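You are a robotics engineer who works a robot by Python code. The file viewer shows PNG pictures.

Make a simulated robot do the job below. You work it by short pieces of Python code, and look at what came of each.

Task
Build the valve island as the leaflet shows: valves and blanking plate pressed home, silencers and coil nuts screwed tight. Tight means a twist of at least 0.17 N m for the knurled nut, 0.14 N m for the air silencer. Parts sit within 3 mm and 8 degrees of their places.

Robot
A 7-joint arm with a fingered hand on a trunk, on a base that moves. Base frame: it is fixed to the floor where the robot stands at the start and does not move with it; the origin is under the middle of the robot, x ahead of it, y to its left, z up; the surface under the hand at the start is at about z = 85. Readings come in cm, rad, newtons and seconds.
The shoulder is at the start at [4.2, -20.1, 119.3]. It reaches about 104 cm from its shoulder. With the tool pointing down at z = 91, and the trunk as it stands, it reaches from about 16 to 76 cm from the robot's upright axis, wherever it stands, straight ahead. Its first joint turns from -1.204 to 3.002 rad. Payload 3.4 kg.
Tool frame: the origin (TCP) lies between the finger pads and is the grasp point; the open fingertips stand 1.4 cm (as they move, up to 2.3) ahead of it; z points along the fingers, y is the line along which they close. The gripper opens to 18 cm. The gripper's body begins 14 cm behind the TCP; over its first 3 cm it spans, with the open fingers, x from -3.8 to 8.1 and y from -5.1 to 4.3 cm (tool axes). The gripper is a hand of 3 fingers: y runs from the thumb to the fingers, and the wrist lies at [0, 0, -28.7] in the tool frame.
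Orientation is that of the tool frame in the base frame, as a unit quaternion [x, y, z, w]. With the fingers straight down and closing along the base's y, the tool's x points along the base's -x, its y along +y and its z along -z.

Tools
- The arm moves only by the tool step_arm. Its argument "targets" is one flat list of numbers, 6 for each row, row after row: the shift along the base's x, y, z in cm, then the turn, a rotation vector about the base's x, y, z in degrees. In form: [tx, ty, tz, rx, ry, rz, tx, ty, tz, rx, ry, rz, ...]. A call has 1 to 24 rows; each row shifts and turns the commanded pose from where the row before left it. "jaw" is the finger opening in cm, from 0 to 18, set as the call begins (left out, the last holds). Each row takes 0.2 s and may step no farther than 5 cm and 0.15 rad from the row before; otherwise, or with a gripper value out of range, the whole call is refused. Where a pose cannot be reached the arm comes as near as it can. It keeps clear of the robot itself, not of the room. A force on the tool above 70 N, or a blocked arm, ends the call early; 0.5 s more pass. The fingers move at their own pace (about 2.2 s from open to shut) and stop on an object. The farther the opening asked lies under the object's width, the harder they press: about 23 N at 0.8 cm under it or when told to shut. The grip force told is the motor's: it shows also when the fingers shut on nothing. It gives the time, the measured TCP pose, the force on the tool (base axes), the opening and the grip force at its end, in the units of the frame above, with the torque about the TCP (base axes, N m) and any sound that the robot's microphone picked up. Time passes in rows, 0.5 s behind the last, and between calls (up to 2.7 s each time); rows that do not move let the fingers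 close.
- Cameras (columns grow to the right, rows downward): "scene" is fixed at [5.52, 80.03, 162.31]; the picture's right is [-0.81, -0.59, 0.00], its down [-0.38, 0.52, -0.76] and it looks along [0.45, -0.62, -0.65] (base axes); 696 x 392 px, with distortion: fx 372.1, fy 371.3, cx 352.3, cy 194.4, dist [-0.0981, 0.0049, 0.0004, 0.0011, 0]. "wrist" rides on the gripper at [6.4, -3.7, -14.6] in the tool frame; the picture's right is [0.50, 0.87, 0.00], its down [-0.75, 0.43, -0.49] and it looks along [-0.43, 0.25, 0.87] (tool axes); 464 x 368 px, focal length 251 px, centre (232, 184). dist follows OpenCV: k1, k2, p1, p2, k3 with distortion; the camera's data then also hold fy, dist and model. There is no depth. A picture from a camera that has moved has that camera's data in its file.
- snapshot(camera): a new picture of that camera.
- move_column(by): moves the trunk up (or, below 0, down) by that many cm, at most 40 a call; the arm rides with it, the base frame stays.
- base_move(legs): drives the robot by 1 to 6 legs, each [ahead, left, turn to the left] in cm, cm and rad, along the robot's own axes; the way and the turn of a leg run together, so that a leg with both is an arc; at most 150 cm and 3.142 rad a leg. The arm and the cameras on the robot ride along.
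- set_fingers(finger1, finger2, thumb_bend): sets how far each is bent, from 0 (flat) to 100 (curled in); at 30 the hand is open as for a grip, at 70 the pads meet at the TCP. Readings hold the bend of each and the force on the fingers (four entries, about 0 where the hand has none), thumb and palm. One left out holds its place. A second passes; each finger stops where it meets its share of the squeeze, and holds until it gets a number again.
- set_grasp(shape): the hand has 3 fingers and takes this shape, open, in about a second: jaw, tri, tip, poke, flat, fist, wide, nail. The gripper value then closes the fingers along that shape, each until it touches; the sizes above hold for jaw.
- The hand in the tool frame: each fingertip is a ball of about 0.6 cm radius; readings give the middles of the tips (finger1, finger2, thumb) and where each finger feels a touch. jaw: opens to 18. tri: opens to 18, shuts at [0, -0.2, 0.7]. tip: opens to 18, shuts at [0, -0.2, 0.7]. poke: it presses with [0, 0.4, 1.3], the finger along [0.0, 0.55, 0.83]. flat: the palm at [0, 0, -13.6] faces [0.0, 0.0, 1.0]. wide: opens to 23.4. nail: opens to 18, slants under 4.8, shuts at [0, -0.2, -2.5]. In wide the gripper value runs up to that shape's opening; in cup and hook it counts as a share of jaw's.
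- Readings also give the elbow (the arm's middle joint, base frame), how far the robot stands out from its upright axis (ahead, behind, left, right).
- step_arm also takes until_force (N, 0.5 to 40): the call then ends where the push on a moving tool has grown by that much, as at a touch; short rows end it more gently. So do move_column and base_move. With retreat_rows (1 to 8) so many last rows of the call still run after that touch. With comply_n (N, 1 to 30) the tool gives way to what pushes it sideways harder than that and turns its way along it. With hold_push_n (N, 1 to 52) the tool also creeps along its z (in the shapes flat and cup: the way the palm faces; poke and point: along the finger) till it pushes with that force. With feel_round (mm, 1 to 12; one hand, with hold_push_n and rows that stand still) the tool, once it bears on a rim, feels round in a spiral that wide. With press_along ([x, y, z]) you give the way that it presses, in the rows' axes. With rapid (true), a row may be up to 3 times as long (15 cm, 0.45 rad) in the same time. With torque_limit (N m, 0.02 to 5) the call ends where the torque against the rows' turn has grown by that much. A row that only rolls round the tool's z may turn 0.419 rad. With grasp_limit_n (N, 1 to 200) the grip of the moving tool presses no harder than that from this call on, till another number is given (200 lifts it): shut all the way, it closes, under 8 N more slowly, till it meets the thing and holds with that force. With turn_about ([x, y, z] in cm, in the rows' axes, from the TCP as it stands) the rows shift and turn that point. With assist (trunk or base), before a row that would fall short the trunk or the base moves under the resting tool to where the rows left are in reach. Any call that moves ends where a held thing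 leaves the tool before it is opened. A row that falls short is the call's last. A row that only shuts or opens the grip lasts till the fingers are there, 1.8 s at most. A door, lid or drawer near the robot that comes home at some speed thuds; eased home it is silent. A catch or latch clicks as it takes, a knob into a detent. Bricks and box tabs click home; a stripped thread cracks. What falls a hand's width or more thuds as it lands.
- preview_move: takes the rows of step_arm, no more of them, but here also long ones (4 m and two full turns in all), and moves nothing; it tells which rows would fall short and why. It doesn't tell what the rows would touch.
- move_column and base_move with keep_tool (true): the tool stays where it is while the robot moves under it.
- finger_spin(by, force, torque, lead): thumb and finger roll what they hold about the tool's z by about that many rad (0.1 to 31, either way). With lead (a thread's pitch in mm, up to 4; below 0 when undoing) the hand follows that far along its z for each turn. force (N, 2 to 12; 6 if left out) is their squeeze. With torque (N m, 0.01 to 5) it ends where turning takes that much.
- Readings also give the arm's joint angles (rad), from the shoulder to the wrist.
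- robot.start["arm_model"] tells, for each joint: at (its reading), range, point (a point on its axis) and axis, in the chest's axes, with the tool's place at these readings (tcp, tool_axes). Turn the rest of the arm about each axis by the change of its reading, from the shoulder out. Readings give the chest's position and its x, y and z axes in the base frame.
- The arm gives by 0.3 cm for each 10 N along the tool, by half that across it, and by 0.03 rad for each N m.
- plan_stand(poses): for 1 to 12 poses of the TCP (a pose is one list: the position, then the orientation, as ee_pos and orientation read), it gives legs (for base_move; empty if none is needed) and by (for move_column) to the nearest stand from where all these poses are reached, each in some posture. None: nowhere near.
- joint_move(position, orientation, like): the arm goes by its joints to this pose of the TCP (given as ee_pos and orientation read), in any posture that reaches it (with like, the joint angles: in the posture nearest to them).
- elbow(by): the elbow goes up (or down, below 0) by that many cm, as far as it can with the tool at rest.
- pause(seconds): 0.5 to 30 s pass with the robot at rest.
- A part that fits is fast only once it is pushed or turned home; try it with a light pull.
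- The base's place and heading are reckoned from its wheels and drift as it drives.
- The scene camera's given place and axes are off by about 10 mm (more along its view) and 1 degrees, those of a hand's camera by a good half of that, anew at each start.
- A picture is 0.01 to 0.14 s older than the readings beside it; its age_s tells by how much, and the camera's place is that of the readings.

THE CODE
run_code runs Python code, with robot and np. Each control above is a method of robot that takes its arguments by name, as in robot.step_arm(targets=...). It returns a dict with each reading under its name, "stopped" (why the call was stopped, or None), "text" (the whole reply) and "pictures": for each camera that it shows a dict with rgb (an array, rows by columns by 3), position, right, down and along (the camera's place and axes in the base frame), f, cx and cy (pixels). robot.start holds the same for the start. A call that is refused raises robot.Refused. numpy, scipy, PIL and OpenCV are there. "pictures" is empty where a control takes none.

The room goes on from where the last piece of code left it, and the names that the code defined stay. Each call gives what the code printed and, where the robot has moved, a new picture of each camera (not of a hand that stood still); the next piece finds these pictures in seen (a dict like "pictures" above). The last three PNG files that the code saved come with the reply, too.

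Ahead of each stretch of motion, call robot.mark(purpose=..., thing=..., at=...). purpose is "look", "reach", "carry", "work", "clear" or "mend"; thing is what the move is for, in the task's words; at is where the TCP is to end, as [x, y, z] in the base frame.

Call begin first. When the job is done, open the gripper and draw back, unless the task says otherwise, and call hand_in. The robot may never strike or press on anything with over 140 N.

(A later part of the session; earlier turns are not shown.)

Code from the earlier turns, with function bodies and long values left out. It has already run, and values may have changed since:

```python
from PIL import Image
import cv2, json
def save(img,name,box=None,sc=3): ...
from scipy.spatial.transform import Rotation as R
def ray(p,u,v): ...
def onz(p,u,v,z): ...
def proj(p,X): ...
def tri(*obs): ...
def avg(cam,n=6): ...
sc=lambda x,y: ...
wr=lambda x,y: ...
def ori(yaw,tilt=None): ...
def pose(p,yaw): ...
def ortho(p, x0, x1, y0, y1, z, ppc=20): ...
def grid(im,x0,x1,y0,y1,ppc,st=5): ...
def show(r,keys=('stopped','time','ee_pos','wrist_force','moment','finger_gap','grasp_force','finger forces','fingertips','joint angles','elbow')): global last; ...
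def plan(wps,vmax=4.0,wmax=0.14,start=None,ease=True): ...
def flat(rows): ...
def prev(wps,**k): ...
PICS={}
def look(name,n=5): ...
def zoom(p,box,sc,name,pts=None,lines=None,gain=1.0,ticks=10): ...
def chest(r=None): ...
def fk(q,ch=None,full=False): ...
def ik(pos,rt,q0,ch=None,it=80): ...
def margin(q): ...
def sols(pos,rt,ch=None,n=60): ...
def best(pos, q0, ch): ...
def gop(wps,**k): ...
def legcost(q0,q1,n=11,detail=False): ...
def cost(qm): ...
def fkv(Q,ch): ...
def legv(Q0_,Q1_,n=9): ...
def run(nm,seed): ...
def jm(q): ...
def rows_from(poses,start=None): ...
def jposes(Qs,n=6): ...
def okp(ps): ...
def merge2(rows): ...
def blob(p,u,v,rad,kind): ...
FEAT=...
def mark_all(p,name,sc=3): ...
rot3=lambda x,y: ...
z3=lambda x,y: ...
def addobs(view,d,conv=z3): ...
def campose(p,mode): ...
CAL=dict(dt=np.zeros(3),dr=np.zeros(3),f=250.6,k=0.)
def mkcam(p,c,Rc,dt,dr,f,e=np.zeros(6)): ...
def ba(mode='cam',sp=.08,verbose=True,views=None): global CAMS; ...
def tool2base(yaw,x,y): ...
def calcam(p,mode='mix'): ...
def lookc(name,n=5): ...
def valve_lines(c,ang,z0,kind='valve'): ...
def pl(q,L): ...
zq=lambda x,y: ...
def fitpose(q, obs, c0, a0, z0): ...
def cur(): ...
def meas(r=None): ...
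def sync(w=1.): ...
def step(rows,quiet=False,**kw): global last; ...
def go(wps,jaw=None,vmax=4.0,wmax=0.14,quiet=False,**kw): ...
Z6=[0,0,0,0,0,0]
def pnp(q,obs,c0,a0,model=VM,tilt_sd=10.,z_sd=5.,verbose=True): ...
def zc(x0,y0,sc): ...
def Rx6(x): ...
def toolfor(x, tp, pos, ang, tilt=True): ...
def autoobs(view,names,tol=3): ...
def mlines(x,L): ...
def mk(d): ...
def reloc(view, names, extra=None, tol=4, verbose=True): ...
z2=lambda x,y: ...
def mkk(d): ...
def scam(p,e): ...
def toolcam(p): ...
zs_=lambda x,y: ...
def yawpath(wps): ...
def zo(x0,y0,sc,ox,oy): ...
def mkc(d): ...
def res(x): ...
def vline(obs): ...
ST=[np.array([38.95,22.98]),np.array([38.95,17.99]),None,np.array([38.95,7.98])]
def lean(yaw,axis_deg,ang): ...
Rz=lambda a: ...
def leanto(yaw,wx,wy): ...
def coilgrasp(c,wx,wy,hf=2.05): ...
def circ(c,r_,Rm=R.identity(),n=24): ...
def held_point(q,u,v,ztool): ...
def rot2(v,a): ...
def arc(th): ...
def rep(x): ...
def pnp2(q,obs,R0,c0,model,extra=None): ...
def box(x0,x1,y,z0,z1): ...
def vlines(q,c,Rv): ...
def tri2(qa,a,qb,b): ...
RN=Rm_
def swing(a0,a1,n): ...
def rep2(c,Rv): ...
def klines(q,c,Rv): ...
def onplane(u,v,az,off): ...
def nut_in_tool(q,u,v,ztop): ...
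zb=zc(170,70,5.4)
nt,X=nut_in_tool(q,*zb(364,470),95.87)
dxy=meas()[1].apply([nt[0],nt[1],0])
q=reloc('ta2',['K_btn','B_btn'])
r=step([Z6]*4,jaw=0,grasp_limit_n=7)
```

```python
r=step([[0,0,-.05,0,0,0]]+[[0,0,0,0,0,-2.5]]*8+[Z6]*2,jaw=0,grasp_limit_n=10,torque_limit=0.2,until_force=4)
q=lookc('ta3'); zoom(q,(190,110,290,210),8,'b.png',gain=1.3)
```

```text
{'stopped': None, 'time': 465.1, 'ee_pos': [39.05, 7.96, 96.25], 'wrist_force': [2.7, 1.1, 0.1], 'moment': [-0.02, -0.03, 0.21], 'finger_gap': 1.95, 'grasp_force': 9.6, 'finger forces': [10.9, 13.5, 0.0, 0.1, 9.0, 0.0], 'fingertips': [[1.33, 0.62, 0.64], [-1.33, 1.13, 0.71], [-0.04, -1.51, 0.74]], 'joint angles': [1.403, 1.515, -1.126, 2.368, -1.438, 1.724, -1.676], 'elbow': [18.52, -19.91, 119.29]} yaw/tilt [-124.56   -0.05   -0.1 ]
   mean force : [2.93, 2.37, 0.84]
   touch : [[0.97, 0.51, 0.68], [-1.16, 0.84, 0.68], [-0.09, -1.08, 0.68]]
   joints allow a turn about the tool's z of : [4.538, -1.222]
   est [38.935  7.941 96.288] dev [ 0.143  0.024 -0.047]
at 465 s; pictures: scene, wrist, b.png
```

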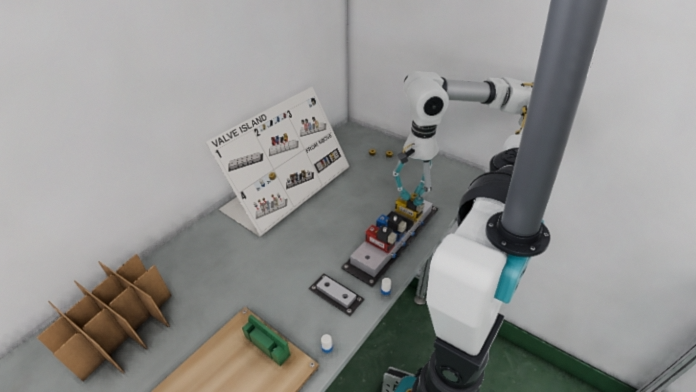

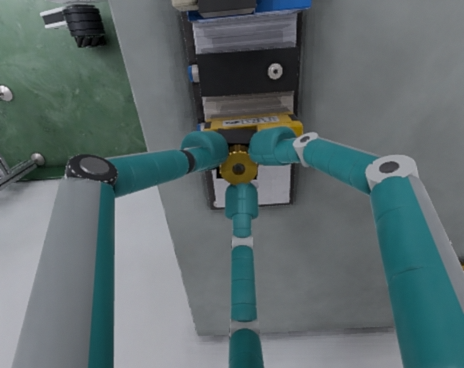

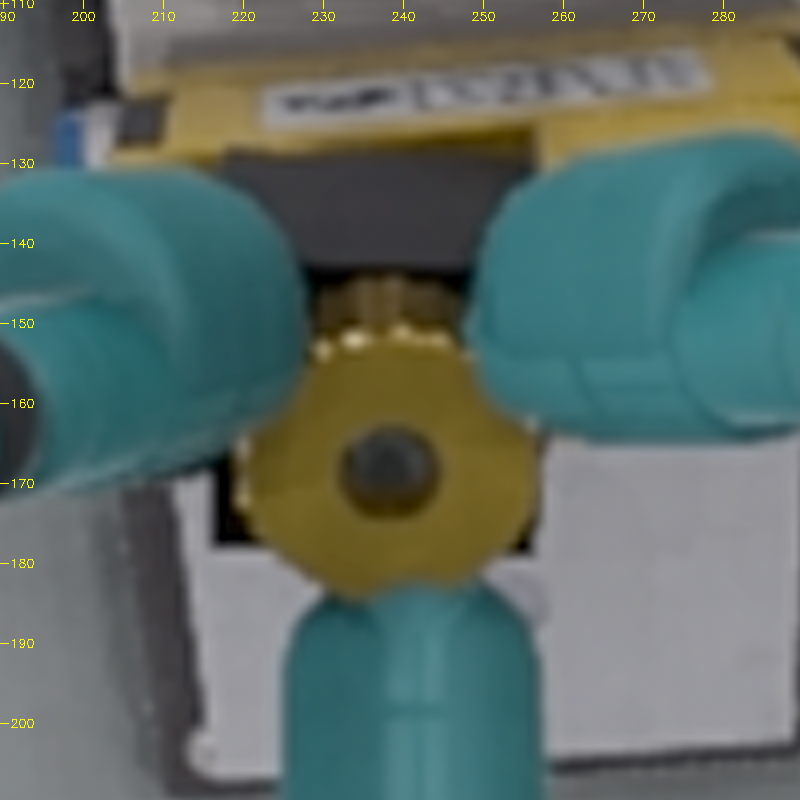

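```python
M=[]
for i in range(3):
    r=robot.pause(seconds=.5); last=r; M.append(r['moment']); print(r['moment'],r['mean force'],r['ee_pos'],r.get('heard'))
print(np.mean(M,0))
```

```text
[-0.02, -0.03, 0.2] [2.97, 2.08, 0.93] [39.05, 7.96, 96.25] None
[0.0, -0.03, 0.2] [3.09, 1.82, 1.13] [39.05, 7.96, 96.25] None
[-0.02, -0.05, 0.2] [2.99, 1.94, 0.67] [39.05, 7.96, 96.25] None
[-0.013 -0.037  0.2  ]
at 467 s; pictures: scene, wrist
```

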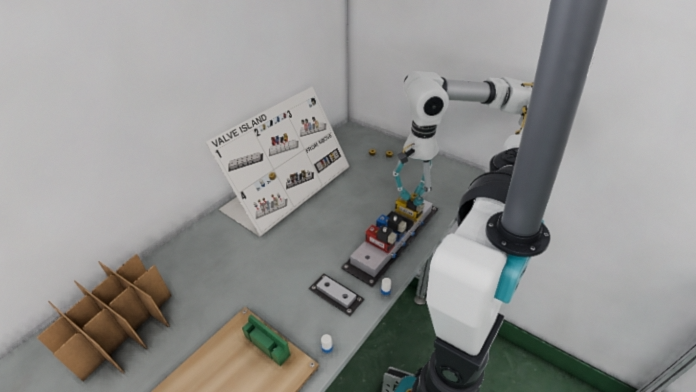

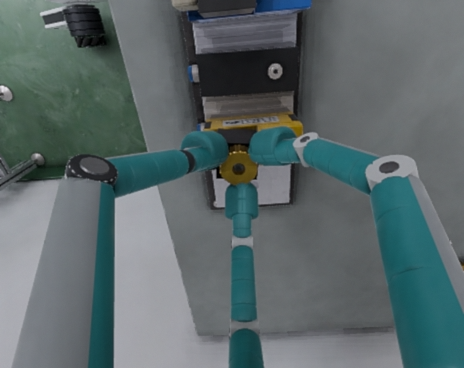

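```python
robot.mark(purpose="clear", thing="knurled nut", at=[39.0,8.0,98.5])
r=step([Z6]*2+[[0,0,.3,0,0,0]],jaw=4.2,grasp_limit_n=8); sync(1.)
print(r.get('heard'))
qa=lookc('ta4'); qa=reloc('ta4',['K_btn']); zoom(qa,(180,100,300,220),7,'a.png',gain=1.5)
robot.mark(purpose="reach", thing="knurled nut", at=[68.85,-15.5,86.55])
r=gop([([39.3,7.8,99.0],230),([52,-3,98.5],195),([67.5,-14.5,93],155),([68.85,-15.5,90],150)],vmax=4.0,wmax=.14)
q=lookc('nB'); zoom(q,(180,90,300,210),7,'b.png',gain=1.2,pts=proj(q,np.array([[68.85,-15.5,86.4]])))
```

```text
{'stopped': None, 'time': 468.4, 'ee_pos': [38.83, 7.95, 96.4], 'wrist_force': [-0.7, -0.2, -0.3], 'moment': [-0.01, -0.02, -0.02], 'finger_gap': 4.21, 'grasp_force': 0.0, 'finger forces': [0.1, 0.0, 0.0, 0.0, 0.0, 0.0], 'fingertips': [[2.42, 1.44, 0.72], [-2.28, 1.41, 0.72], [0.05, -2.76, 0.72]], 'joint angles': [1.407, 1.513, -1.121, 2.368, -1.431, 1.735, -1.669], 'elbow': [18.52, -19.91, 119.29]} yaw/tilt [-124.82   -0.05   -0.1 ]
   joints allow a turn about the tool's z of : [4.538, -1.222]
   est [38.914  7.943 96.55 ] dev [-0.105  0.009 -0.188]
None
reloc [-0.015  0.063 -0.009] [0.02  0.005 0.003] {'K_btn': [-0.0, -0.0]}
{'stopped': None, 'time': 471.5, 'ee_pos': [69.02, -15.59, 90.05], 'wrist_force': [0.4, 0.4, 0.3], 'moment': [-0.04, 0.0, -0.03], 'finger_gap': 4.21, 'grasp_force': 0.1, 'finger forces': [0.1, 0.0, 0.0, 0.0, 0.0, 0.0], 'fingertips': [[2.42, 1.44, 0.72], [-2.28, 1.41, 0.72], [0.05, -2.76, 0.72]], 'joint angles': [1.419, 1.1, -1.178, 1.028, -1.761, 1.686, -1.147], 'elbow': [33.48, -14.93, 115.82]} yaw/tilt [149.98   0.27   0.31]
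   joints allow a turn about the tool's z of : [4.189, -1.745]
   est [ 68.884 -15.518  90.01 ] dev [ 0.17 -0.09  0.05]
at 472 s; pictures: scene, wrist, a.png, b.png
```

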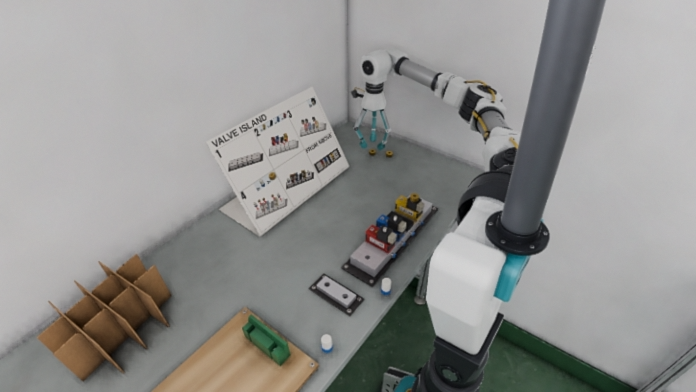

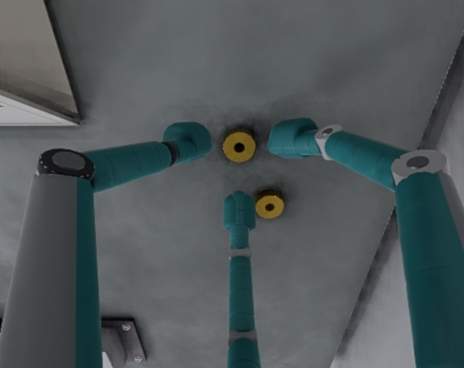

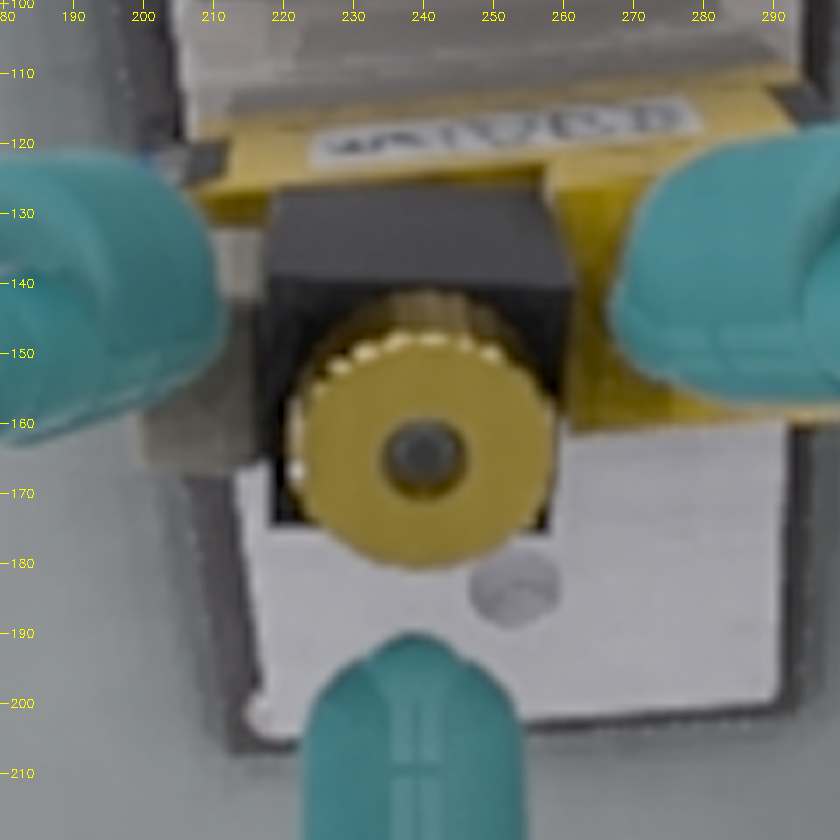

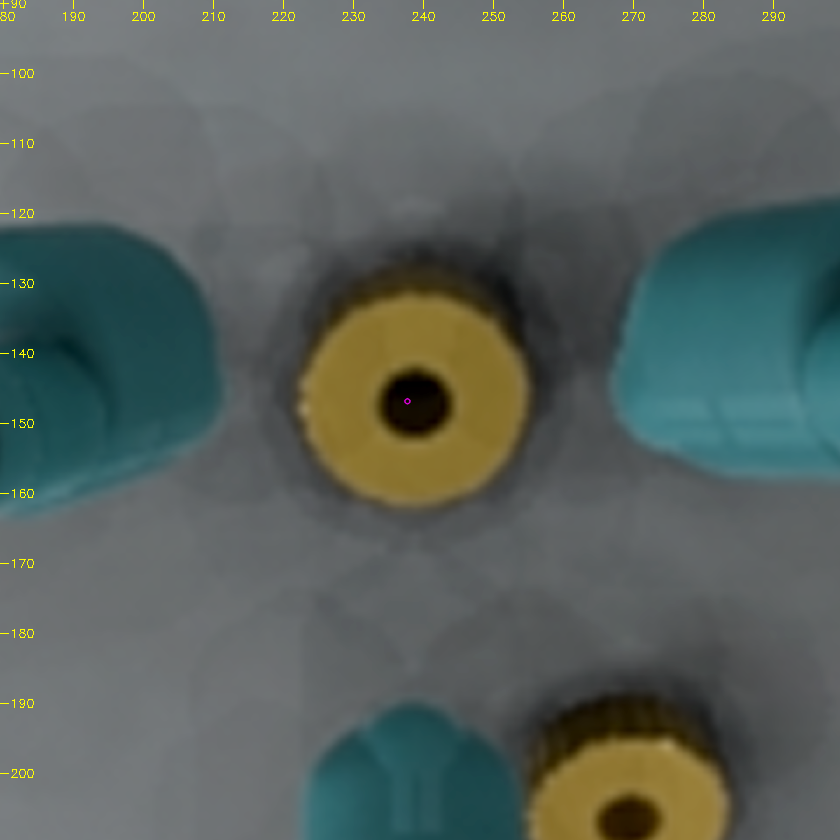

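```python
za=zc(180,100,7)
P=[onz(qa,*za(*p),94.73) for p in [(270,276),(573,287),(270,528),(550,535)]]
print(np.round(P,2)); print([np.degrees(np.arctan2(*(b-a)[[1,0]])).round(1) for a,b in [(P[0],P[1]),(P[2],P[3])]],[np.degrees(np.arctan2(*(b-a)[[1,0]])).round(1) for a,b in [(P[2],P[0]),(P[3],P[1])]])
Q=[onz(qa,*za(*p),92.8) for p in [(570,433),(838,417)]]; print('valve',np.degrees(np.arctan2(*(Q[1]-Q[0])[[1,0]])))
zb=zc(180,90,7)
qt=calcam(PICS['nB'],'tcp'); NB=onz(qt,*zb(415,403),86.4); NCp=onz(qt,*zb(629,820),86.4); print(NB,NCp)
r=gop([([NB[0],NB[1],87.2],150)],vmax=1.2,quiet=True)
r=step([[0,0,-.15,0,0,0]]*7+[[0,0,.1,0,0,0]],until_force=2.5,retreat_rows=1)
r=step([Z6]*4,jaw=0,grasp_limit_n=8)
```

```text
[[37.61  9.46 94.73]
 [40.5   9.09 94.73]
 [37.3   6.74 94.73]
 [40.19  6.4  94.73]]
[np.float64(-7.2), np.float64(-6.8)] [np.float64(83.5), np.float64(83.4)]
valve -1.3419714271216212
[ 68.701 -15.579  86.4  ] [ 63.091 -18.352  86.4  ]
{'stopped': "stopped in row 8: the force on the tool changed by as much as was asked; the commanded pose now lies on the row's line, as far along as the tool got", 'time': 475.0, 'ee_pos': [68.66, -15.44, 86.49], 'wrist_force': [0.5, 0.4, -1.5], 'moment': [-0.03, 0.0, 0.0], 'finger_gap': 4.21, 'grasp_force': 0.0, 'finger forces': [0.0, 0.1, 0.1, 0.1, 0.1, 0.0], 'fingertips': [[2.42, 1.44, 0.72], [-2.28, 1.41, 0.72], [0.05, -2.76, 0.72]], 'joint angles': [1.354, 1.105, -1.183, 1.037, -1.749, 1.616, -1.141], 'elbow': [32.76, -14.77, 114.8]} yaw/tilt [149.98   0.19   0.17]
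   joints allow a turn about the tool's z of : [4.189, -1.745]
   stopped in row 8 : the force on the tool changed by as much as was asked; the commanded pose now lies on the row's line, as far along as the tool got
   est [ 68.66 -15.44  86.49] dev [-0.055  0.118  0.238]
{'stopped': None, 'time': 476.9, 'ee_pos': [68.73, -15.61, 86.41], 'wrist_force': [-0.6, -1.1, 0.3], 'moment': [-0.01, 0.02, 0.0], 'finger_gap': 2.32, 'grasp_force': 8.5, 'finger forces': [7.3, 7.0, 0.1, 0.0, 7.4, 0.1], 'fingertips': [[1.5, 0.92, 0.71], [-1.19, 0.64, 0.71], [0.01, -1.59, 0.55]], 'joint angles': [1.353, 1.107, -1.183, 1.035, -1.749, 1.614, -1.143], 'elbow': [32.95, -15.16, 114.81]} yaw/tilt [149.98   0.19   0.17]
   mean force : [0.05, -0.04, 0.86]
   touch : [[1.17, 0.66, 0.73], [-0.86, 0.61, 0.78], [0.0, -1.21, 0.7]]
   joints allow a turn about the tool's z of : [4.189, -1.745]
   est [ 68.674 -15.474  86.474] dev [ 0.07 -0.17 -0.08]
at 477 s; pictures: scene, wrist
```

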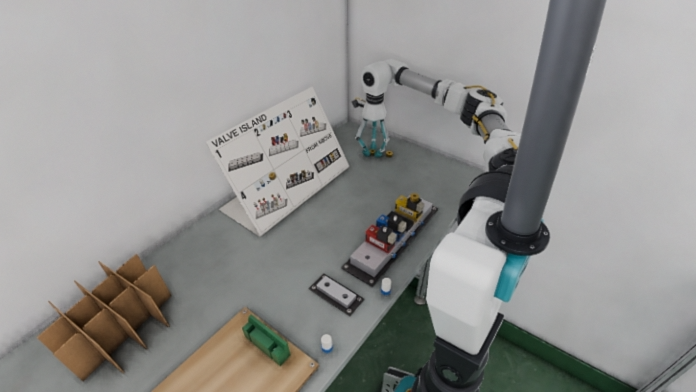

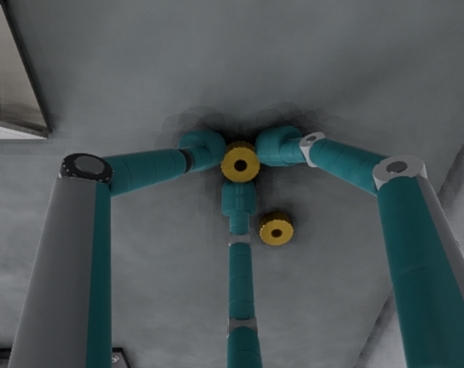

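```python
ims=[]
for n in ['nA5','nA9','nA10','yl16','ta1','ta2']:
    qq=CAMS[n] if n in CAMS else calcam(PICS[n])
    # top-down rectified view at the coil's top
    g=np.linspace(-3,3,300); X,Y=np.meshgrid(g,g); W=np.c_[38.93+X.ravel(),8.0-Y.ravel(),np.full(X.size,94.73)]
    uv=proj(qq,W).astype(np.float32); im=cv2.remap(qq['rgb'],uv[:,0].reshape(300,300),uv[:,1].reshape(300,300),cv2.INTER_CUBIC)
    im=(255*(im/255.)**(1/1.8)).astype(np.uint8)
    cv2.rectangle(im,(int(150-1.48*50),int(150-1.36*50)),(int(150+1.43*50),int(150+1.36*50)),(0,255,0),1); cv2.putText(im,n,(5,15),0,.5,(255,0,255),1)
    ims.append(im)
Image.fromarray(np.vstack([np.hstack(ims[:3]),np.hstack(ims[3:])])).resize((1350,900),Image.BICUBIC).save('a.png')
```

```text
at 477 s; pictures: a.png
```

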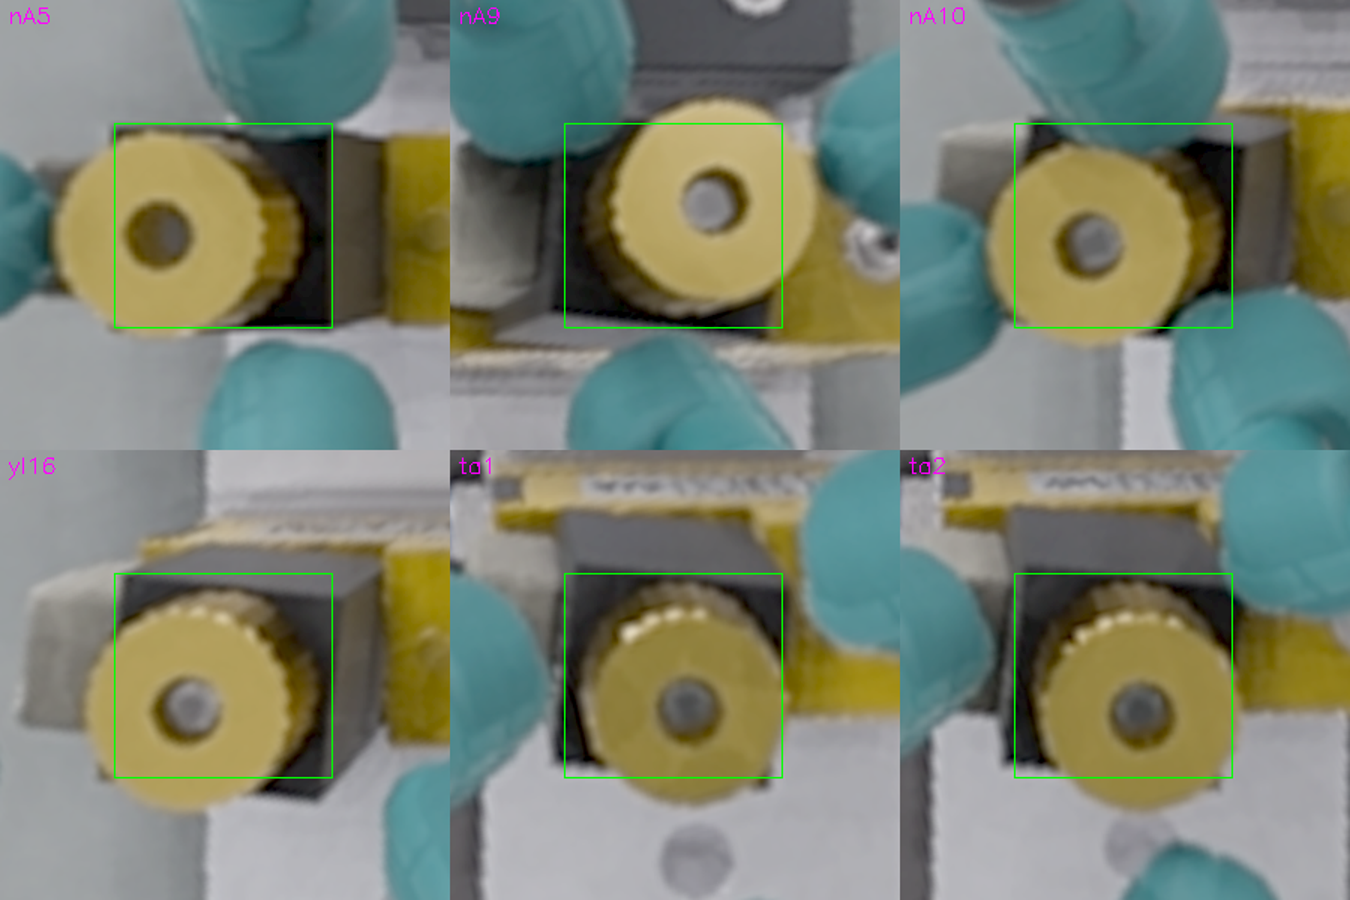

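```python
robot.mark(purpose="carry", thing="knurled nut", at=[39.0,17.98,96.5])
r=gop([([68.2,-15.0,90],150),([55,2,98.5],150),([41,16.5,99.2],150),([39.05,17.98,97.6],150)],vmax=4.0)
q=lookc('nB2'); q=reloc('nB2',['K_btn','B_btn','R_btn','Y_btn'],extra=None); zoom(q,(170,60,330,220),5.4,'b.png',gain=1.3,pts=proj(q,np.array([[39.0,17.98,95.66],[39.0,17.98,97.4]])))
```

```text
{'stopped': None, 'time': 480.2, 'ee_pos': [38.9, 17.91, 97.78], 'wrist_force': [1.2, -1.4, -0.1], 'moment': [-0.01, -0.02, 0.0], 'finger_gap': 2.27, 'grasp_force': 8.1, 'finger forces': [7.2, 6.4, 0.0, 0.0, 7.3, 0.0], 'fingertips': [[1.5, 0.92, 0.71], [-1.19, 0.64, 0.71], [0.01, -1.59, 0.55]], 'joint angles': [1.473, 1.117, -1.114, 2.409, -1.4, 1.836, 0.251], 'elbow': [32.76, -15.14, 116.87]} yaw/tilt [149.98  -0.19  -0.17]
   touch : [[1.25, 0.61, 0.61], [-0.93, 0.47, 0.76], [0.05, -1.3, 0.58]]
   joints allow a turn about the tool's z of : [2.793, -3.142]
   est [39.02  17.966 97.636] dev [-0.15 -0.07  0.18]
reloc [-0.054  0.022  0.016] [ 0.021  0.02  -0.004] {'K_btn': [-0.0, 0.1], 'B_btn': [0.2, -0.1], 'R_btn': [-0.2, 0.1], 'Y_btn': [-0.1, -0.0]}
at 480 s; pictures: scene, wrist, b.png
```

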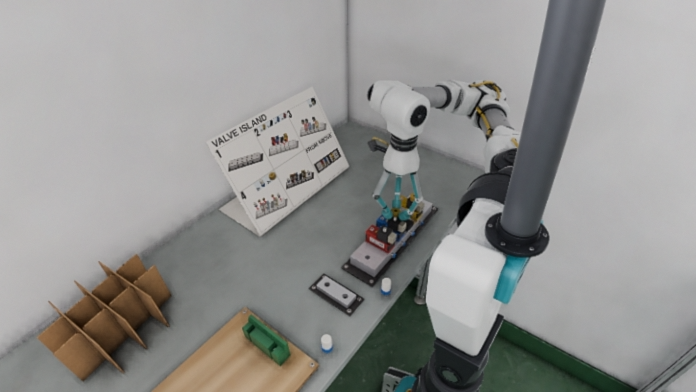

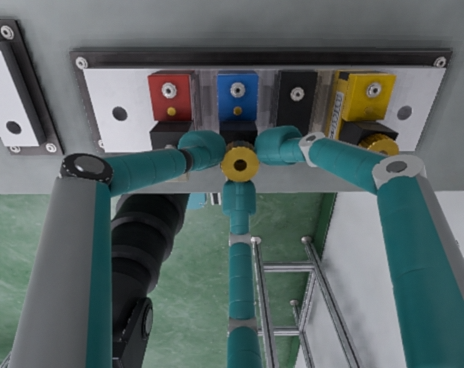

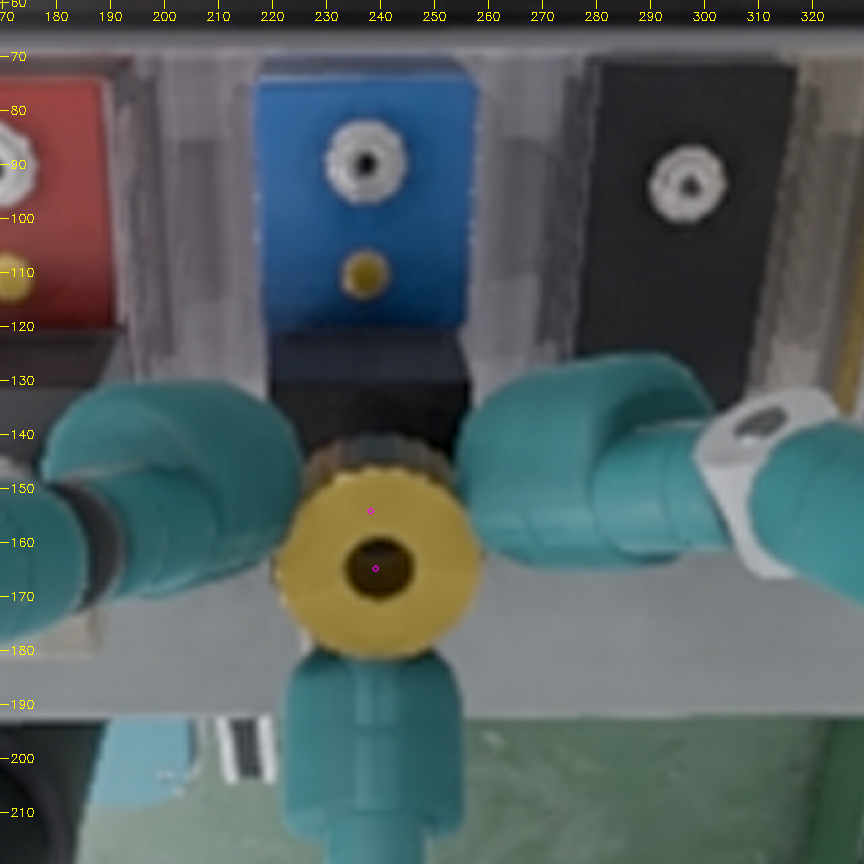

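```python
zb=zc(170,60,5.4); u,v=zb(380,568); H=held_point(q,u,v,.12); print(H, onz(toolcam(q),u,v,.12))
d=np.array([38.98,17.98])-H[:2]; print(d)
r=step([[d[0],d[1],-.35,0,0,0],[0,0,-.25,0,0,0]]+[[0,0,-.12,0,0,0]]*8,until_force=2.5)
q=lookc('nB3'); q=reloc('nB3',['K_btn','B_btn','R_btn','Y_btn']); zoom(q,(190,110,290,210),8,'b.png',gain=1.3,pts=proj(q,np.array([[39.0,17.98,95.66],[39.0,17.98,96.4]])))
```

```text
[39.034 17.927 97.469] [0.138 0.003 0.12 ]
[-0.054  0.053]
{'stopped': "stopped in row 7: the force on the tool changed by as much as was asked; the commanded pose now lies on the row's line, as far along as the tool got", 'time': 482.1, 'ee_pos': [38.85, 17.96, 96.99], 'wrist_force': [0.7, -0.3, 1.9], 'moment': [0.01, 0.06, 0.0], 'finger_gap': 2.3, 'grasp_force': 7.8, 'finger forces': [7.5, 7.1, 0.0, 0.0, 7.6, 0.0], 'fingertips': [[1.5, 0.92, 0.71], [-1.19, 0.64, 0.71], [0.01, -1.59, 0.55]], 'joint angles': [1.452, 1.124, -1.121, 2.412, -1.422, 1.822, 0.241], 'elbow': [32.59, -15.39, 116.57]} yaw/tilt [149.98  -0.08  -0.14]
   touch : [[1.21, 0.7, 0.72], [-0.83, 0.43, 0.69], [0.06, -1.3, 0.64]]
   joints allow a turn about the tool's z of : [2.793, -3.142]
   stopped in row 7 : the force on the tool changed by as much as was asked; the commanded pose now lies on the row's line, as far along as the tool got
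   est [38.85 17.96 96.99] dev [-0.116 -0.059  0.914]
reloc [ 0.072 -0.016 -0.104] [ 0.016 -0.023  0.012] {'K_btn': [-0.0, 0.0], 'B_btn': [0.2, -0.0], 'R_btn': [-0.0, 0.0], 'Y_btn': [-0.1, -0.1]}
at 482 s; pictures: scene, wrist, b.png
```

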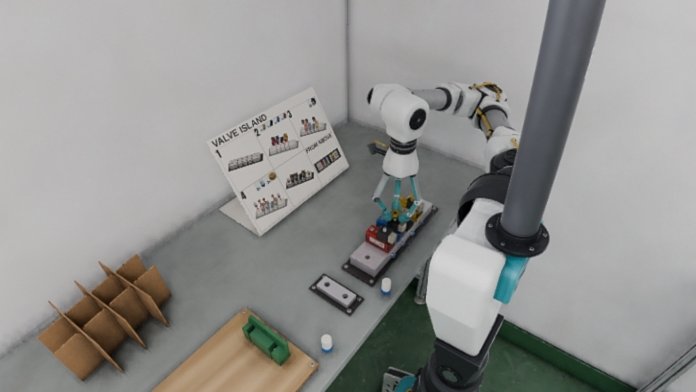

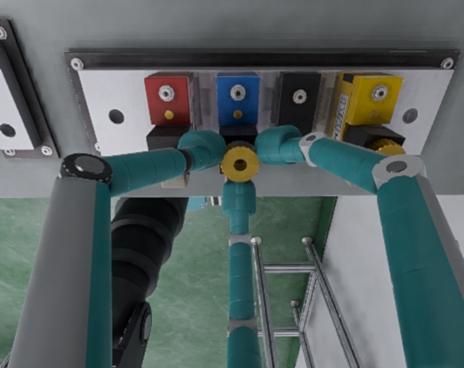

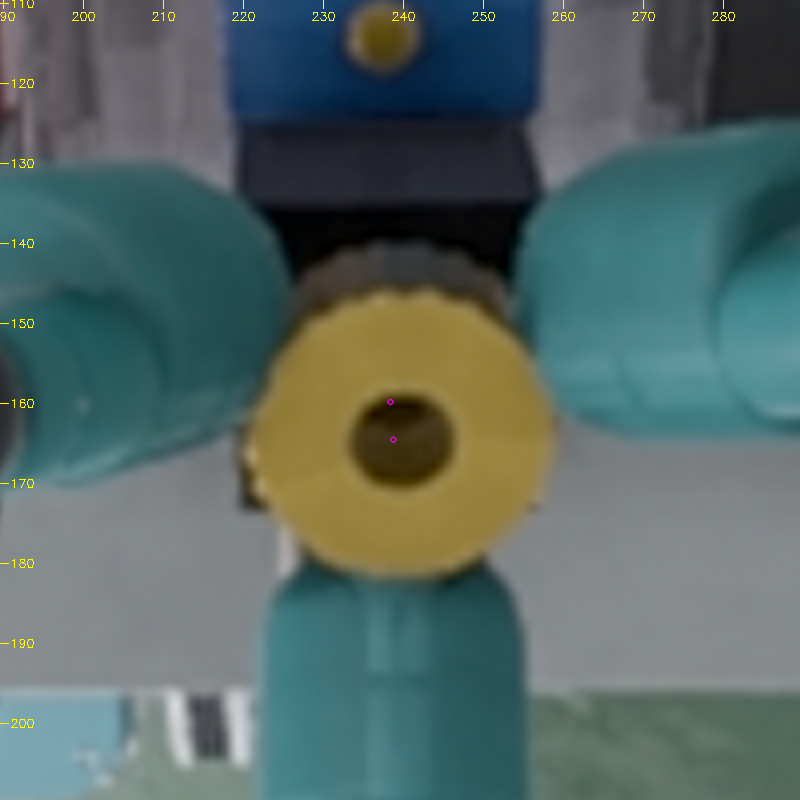

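```python
zb=zc(190,110,8); u,v=zb(402,441); H=held_point(q,u,v,.12); print(H)
d=np.array([38.99,17.98])-H[:2]; print(d)
r=step([[d[0]/2,d[1]/2,0.01,0,0,0]]*2+[[0,0,-.1,0,0,0]]*7,until_force=3)
q=lookc('nB4'); q=reloc('nB4',['K_btn','B_btn','R_btn','Y_btn']); zoom(q,(190,110,290,210),8,'b.png',gain=1.3,pts=proj(q,np.array([[39.0,17.98,95.66],[39.0,17.98,96.4]])))
```

```text
[39.098 17.916 96.64 ]
[-0.108  0.064]
{'stopped': "stopped in row 6: the force on the tool changed by as much as was asked; the commanded pose now lies on the row's line, as far along as the tool got", 'time': 483.7, 'ee_pos': [38.83, 18.01, 96.98], 'wrist_force': [1.1, -0.8, 1.4], 'moment': [0.01, -0.03, 0.03], 'finger_gap': 2.22, 'grasp_force': 8.0, 'finger forces': [7.4, 7.6, 0.1, 0.1, 7.0, 0.0], 'fingertips': [[1.5, 0.92, 0.71], [-1.19, 0.74, 0.58], [-0.03, -1.69, 0.7]], 'joint angles': [1.45, 1.121, -1.121, 2.412, -1.424, 1.822, 0.244], 'elbow': [32.54, -15.31, 116.72]} yaw/tilt [149.98  -0.08  -0.14]
   touch : [[1.21, 0.7, 0.7], [-0.9, 0.44, 0.68], [0.01, -1.3, 0.75]]
   joints allow a turn about the tool's z of : [2.793, -3.142]
   stopped in row 6 : the force on the tool changed by as much as was asked; the commanded pose now lies on the row's line, as far along as the tool got
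   est [38.83 18.01 96.98] dev [ 0.088 -0.014  0.67 ]
reloc [ 0.033 -0.015 -0.164] [ 0.009 -0.008 -0.087] {'K_btn': [-0.1, 0.1], 'B_btn': [0.2, -0.1], 'R_btn': [-0.0, -0.2], 'Y_btn': [-0.1, 0.1]}
at 484 s; pictures: scene, wrist, b.png
```

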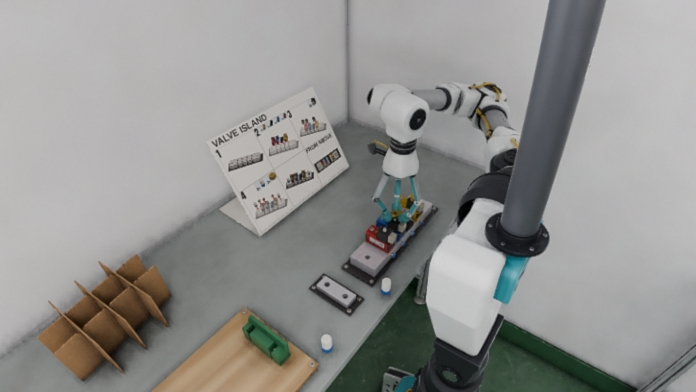

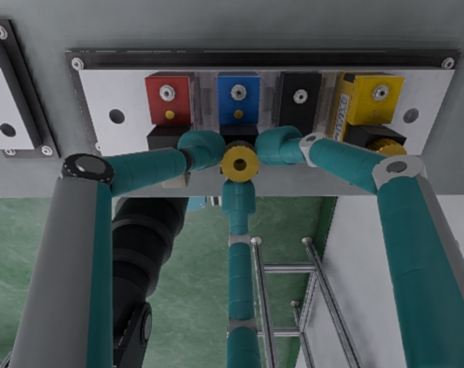

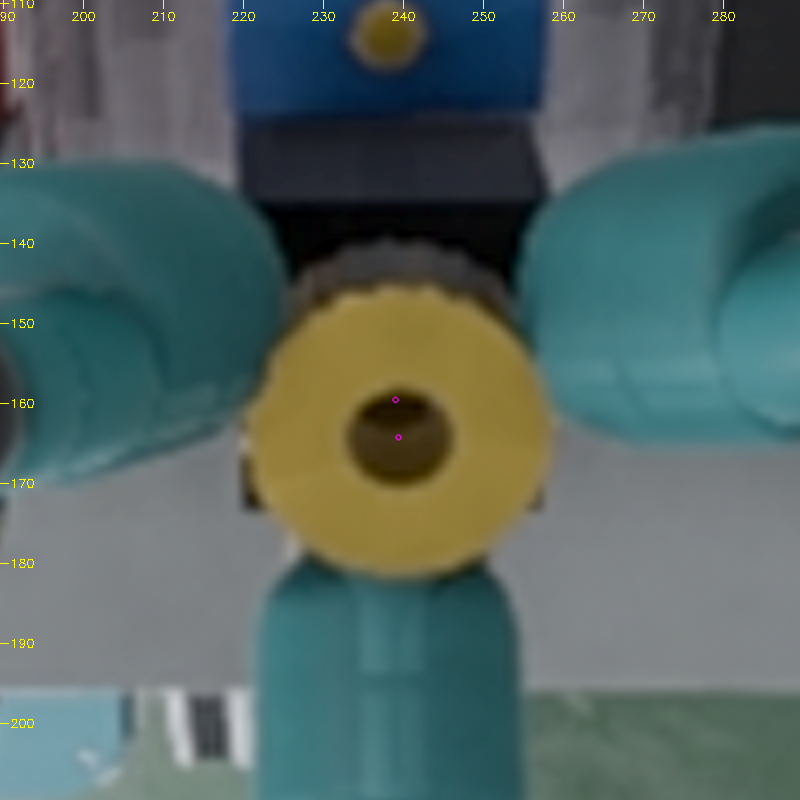

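```python
ims=[]
for n in ['nA2','nA3','nA4','nB2','nB3','nB4']:
    qq=CAMS[n] if n in CAMS else calcam(PICS[n]); st=ST[3] if n[1]=='A' else ST[1]
    tcp_real=qq['position']-R.from_matrix(np.array([qq['right'],qq['down'],qq['along']]).T).apply((RN*R.from_rotvec(CAL['dr'])).inv().apply(toolcam(qq)['position']))
    print(n,PICS[n]['tcp'][0].round(2),'real',tcp_real.round(2),PICS[n]['tips'])
    im=zoom(qq,(210,130,270,190),7,None,gain=1.8,pts=proj(qq,np.array([[*st,95.66],[*st,96.4]])),ticks=0); cv2.putText(im,n,(5,15),0,.5,(255,0,255),1); ims.append(im)
Image.fromarray(np.vstack([np.hstack(ims[:3]),np.hstack(ims[3:])])).save('a.png')
```

```text
nA2 [ 37.51 -16.84  86.53] real [ 37.46 -16.85  86.47] [[1.37, 0.75, 0.66], [-1.4, 0.81, 0.73], [-0.01, -1.59, 0.59]]
nA3 [38.95  8.02 97.63] real [38.86  8.02 97.66] [[1.37, 0.75, 0.66], [-1.48, 0.7, 0.74], [-0.02, -1.74, 0.75]]
nA4 [38.9   7.9  96.59] real [38.91  8.02 96.52] [[1.37, 0.75, 0.66], [-1.48, 0.7, 0.74], [-0.02, -1.74, 0.75]]
nB2 [39.02 17.97 97.64] real [38.92 18.   97.59] [[1.5, 0.92, 0.71], [-1.19, 0.64, 0.71], [0.01, -1.59, 0.55]]
nB3 [38.85 17.96 96.99] real [38.97 17.98 96.76] [[1.5, 0.92, 0.71], [-1.19, 0.64, 0.71], [0.01, -1.59, 0.55]]
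nB4 [38.83 18.01 96.98] real [38.95 18.02 96.75] [[1.5, 0.92, 0.71], [-1.19, 0.74, 0.58], [-0.03, -1.69, 0.7]]
at 484 s; pictures: a.png
```

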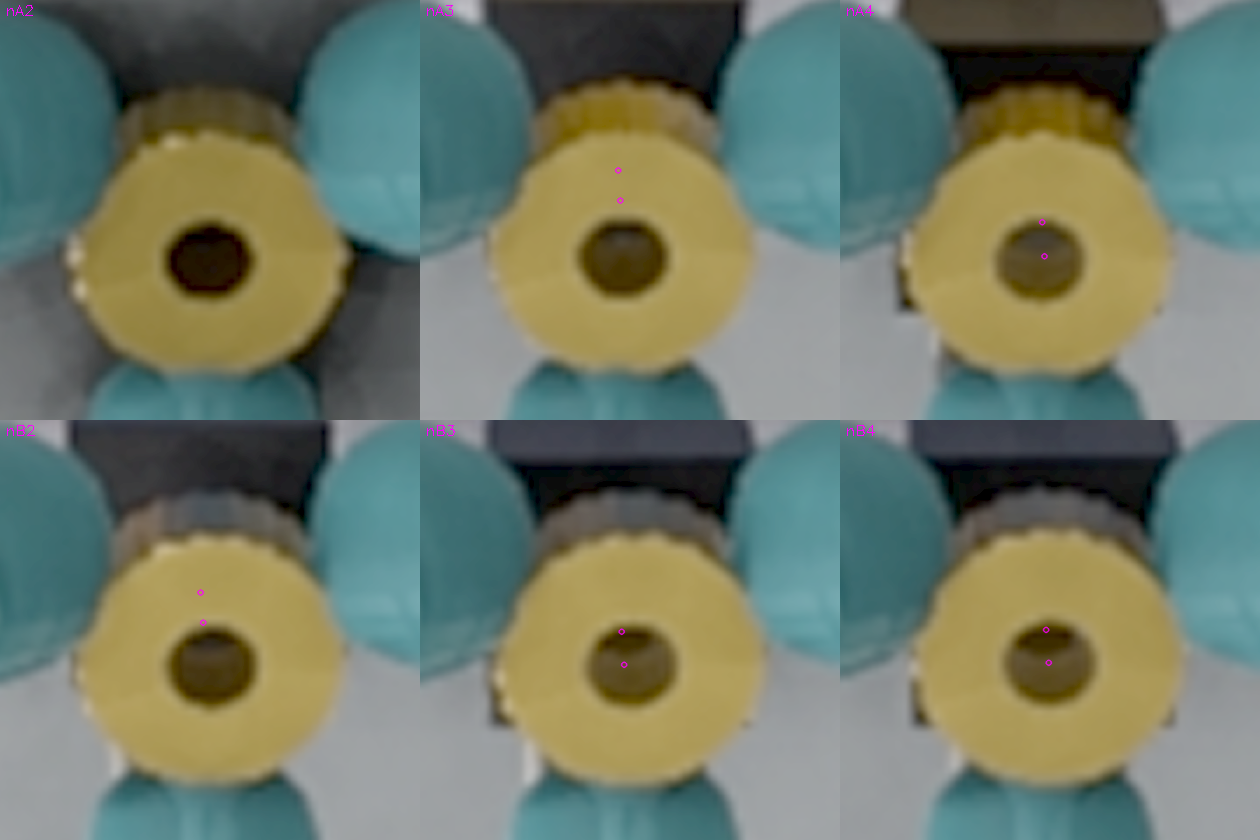

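```python
r=step([[-0.03,0,0.15,0,0,0],[-0.07,-0.01,0.03,0,0,0],Z6]+[[0,0,-.1,0,0,0]]*9,until_force=3.5)
q=lookc('nB5'); q=reloc('nB5',['K_btn','B_btn','R_btn','Y_btn']); zoom(q,(190,110,290,210),8,'b.png',gain=1.3,pts=proj(q,np.array([[39.0,17.98,95.66],[39.0,17.98,96.4]])))
def realtcp(qq): return qq['position']-R.from_matrix(np.array([qq['right'],qq['down'],qq['along']]).T).apply((RN*R.from_rotvec(CAL['dr'])).inv().apply(toolcam(qq)['position']))
print(realtcp(q))
```

```text
{'stopped': "stopped in row 12: the force on the tool changed by as much as was asked; the commanded pose now lies on the row's line, as far along as the tool got", 'time': 486.6, 'ee_pos': [38.74, 18.09, 96.42], 'wrist_force': [-0.3, -1.2, 1.8], 'moment': [0.01, 0.0, -0.03], 'finger_gap': 2.23, 'grasp_force': 8.0, 'finger forces': [7.9, 6.3, 0.0, 0.0, 7.4, 0.0], 'fingertips': [[1.45, 0.78, 0.65], [-1.22, 0.75, 0.73], [-0.03, -1.69, 0.7]], 'joint angles': [1.442, 1.124, -1.122, 2.421, -1.433, 1.817, 0.248], 'elbow': [32.46, -15.29, 116.59]} yaw/tilt [149.98  -0.08  -0.14]
   touch : [[1.2, 0.6, 0.73], [-0.89, 0.52, 0.67], [0.0, -1.31, 0.67]]
   joints allow a turn about the tool's z of : [2.793, -3.142]
   stopped in row 12 : the force on the tool changed by as much as was asked; the commanded pose now lies on the row's line, as far along as the tool got
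   est [38.74 18.09 96.42] dev [0.01 0.09 0.16]
reloc [-0.053 -0.003  0.006] [ 0.019  0.025 -0.008] {'K_btn': [-0.1, 0.2], 'B_btn': [0.3, -0.0], 'R_btn': [-0.2, -0.0], 'Y_btn': [-0.1, -0.1]}
[38.749 18.031 96.342]
at 487 s; pictures: scene, wrist, b.png
```

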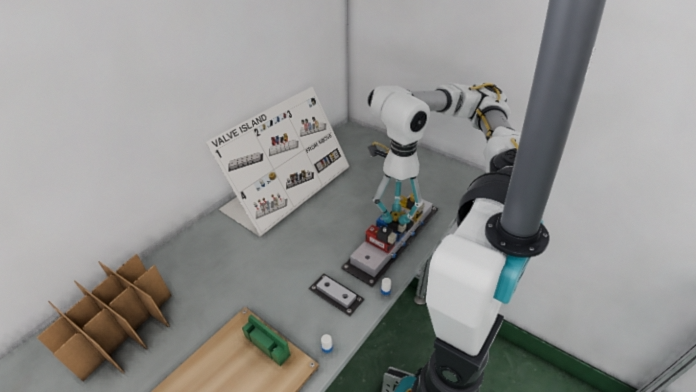

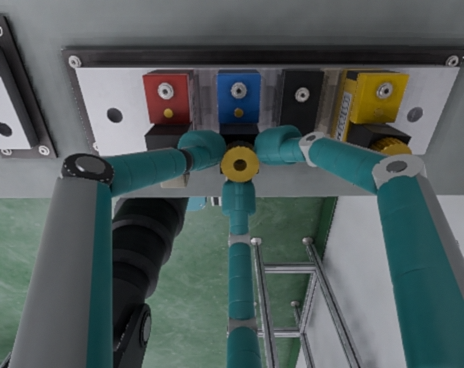

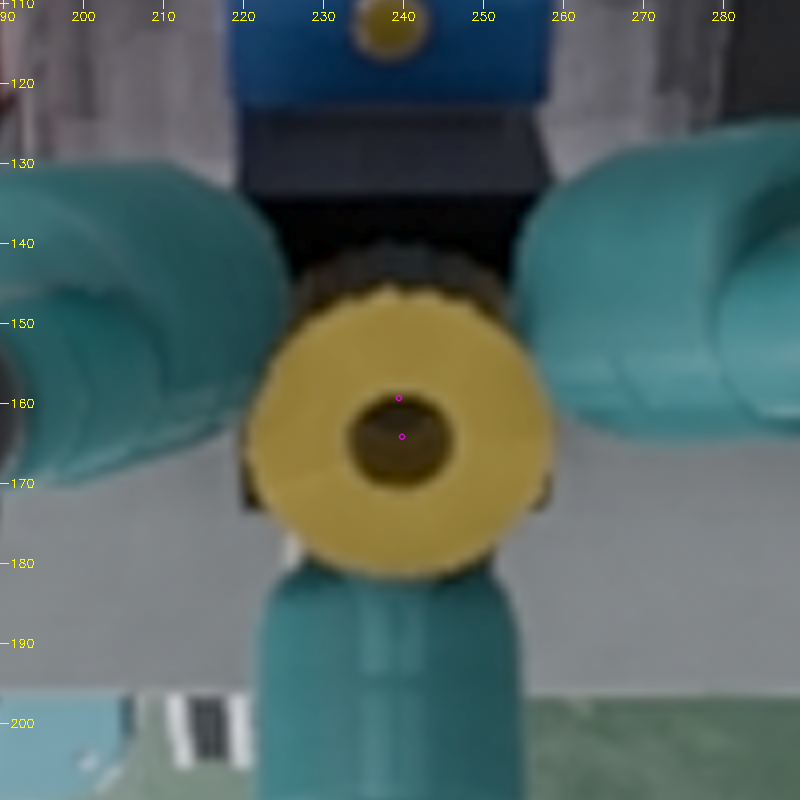

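```python
robot.mark(purpose="work", thing="knurled nut", at=[39.0,17.98,96.35])
p_before=meas()[0]
r=step([[0,-.03,-.02,0,0,-3]]+[[0,0,-.003,0,0,-8.2]]*17+[Z6]*2,turn_about=[0.21,-0.07,0],torque_limit=0.08,until_force=3.5); sync(1.)
q=lookc('nB6'); q=reloc('nB6',['K_btn','B_btn','R_btn','Y_btn']); zoom(q,(190,110,290,210),8,'b.png',gain=1.3,pts=proj(q,np.array([[39.0,17.98,95.66],[39.0,17.98,96.4]])))
print(realtcp(q))
```

```text
{'stopped': "stopped in row 17: the force on the tool changed by as much as was asked; the commanded pose now lies on the row's line, as far along as the tool got", 'time': 490.6, 'ee_pos': [39.08, 17.86, 96.45], 'wrist_force': [-1.5, -0.8, -0.1], 'moment': [-0.01, 0.02, -0.02], 'finger_gap': 2.26, 'grasp_force': 8.3, 'finger forces': [7.6, 6.1, 0.1, 0.0, 7.3, 0.1], 'fingertips': [[1.44, 0.99, 0.6], [-1.26, 0.55, 0.67], [-0.04, -1.49, 0.58]], 'joint angles': [1.511, 1.14, -1.194, 2.405, -1.415, 1.782, 2.302], 'elbow': [32.33, -15.77, 117.42]} yaw/tilt [31.1   0.45  0.35]
   touch : [[1.09, 0.82, 0.55], [-0.87, 0.57, 0.7], [0.07, -1.24, 0.7]]
   joints allow a turn about the tool's z of : [0.698, -5.236]
   stopped in row 17 : the force on the tool changed by as much as was asked; the commanded pose now lies on the row's line, as far along as the tool got
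   est [39.08 17.86 96.45] dev [ 0.34  -0.2    0.101]
miss nB6 R_btn [221.431 215.101] (np.float64(226.88571022913897), np.float64(212.0105606823514))
reloc [ 0.126  0.031 -0.426] [ 0.024  0.002 -0.032] {'K_btn': [1.0, 0.9], 'B_btn': [-0.8, -0.9], 'Y_btn': [-0.1, -0.0]}
[39.275 18.047 95.954]
at 491 s; pictures: scene, wrist, b.png
```

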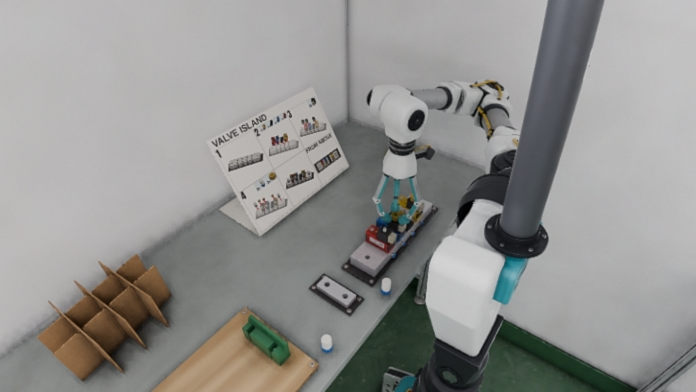

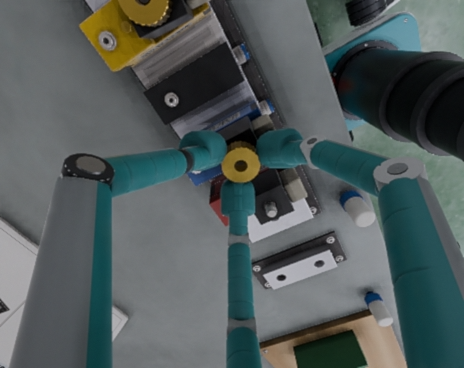

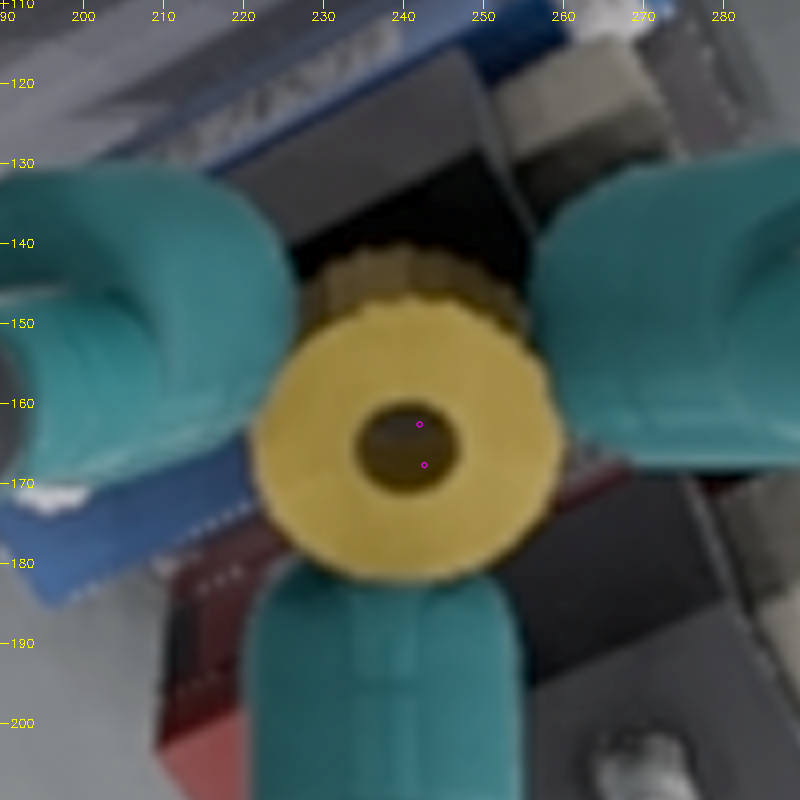

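```python
zb=zc(190,110,8); nt=onz(toolcam(q),*zb(408,448),.12); d=meas()[1].apply([nt[0],nt[1],0]); print(nt,d)
r=step([[d[0]-0.02,d[1],0,0,0,0],Z6],jaw=3.2)
r=robot.finger_spin(by=31, force=6, torque=0.07, lead=0.15); show(r); sync(1.)
q=lookc('nB7'); zoom(q,(190,110,290,210),8,'b.png',gain=1.5)
```

```text
[0.109 0.065 0.12 ] [-0.127 -0.     0.001]
{'stopped': None, 'time': 491.5, 'ee_pos': [39.01, 17.99, 96.51], 'wrist_force': [0.0, 0.7, 0.9], 'moment': [0.01, 0.01, -0.01], 'finger_gap': 2.91, 'grasp_force': 0.2, 'finger forces': [0.0, 0.0, 0.1, 0.0, 0.0, 0.0], 'fingertips': [[1.69, 1.22, 0.64], [-1.62, 0.85, 0.78], [-0.01, -2.04, 0.72]], 'joint angles': [1.511, 1.141, -1.194, 2.409, -1.415, 1.782, 2.3], 'elbow': [32.28, -15.75, 117.42]} yaw/tilt [31.21  0.45  0.35]
   joints allow a turn about the tool's z of : [0.698, -5.236]
   est [38.948 17.886 96.462] dev [0.077 0.13  0.06 ]
{'stopped': None, 'time': 560.7, 'ee_pos': [38.83, 18.02, 96.17], 'wrist_force': [-0.4, -0.3, -0.3], 'moment': [-0.03, 0.03, -0.03], 'finger_gap': 3.21, 'grasp_force': 0.1, 'finger forces': [0.0, 0.0, 0.1, 0.0, 0.0, 0.1], 'fingertips': [[1.95, 1.11, 0.73], [-1.95, 1.08, 0.82], [-0.01, -2.21, 0.71]], 'joint angles': [1.173, 1.047, -0.808, 2.426, -1.477, 1.962, 2.693], 'elbow': [33.14, -14.05, 111.28]} yaw/tilt [10.67 -0.64  0.52]
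   mean force : [-0.4, -0.09, -0.37]
   fingers rolled : 19.199
   strokes : 7
at 561 s; pictures: scene, wrist, b.png
```

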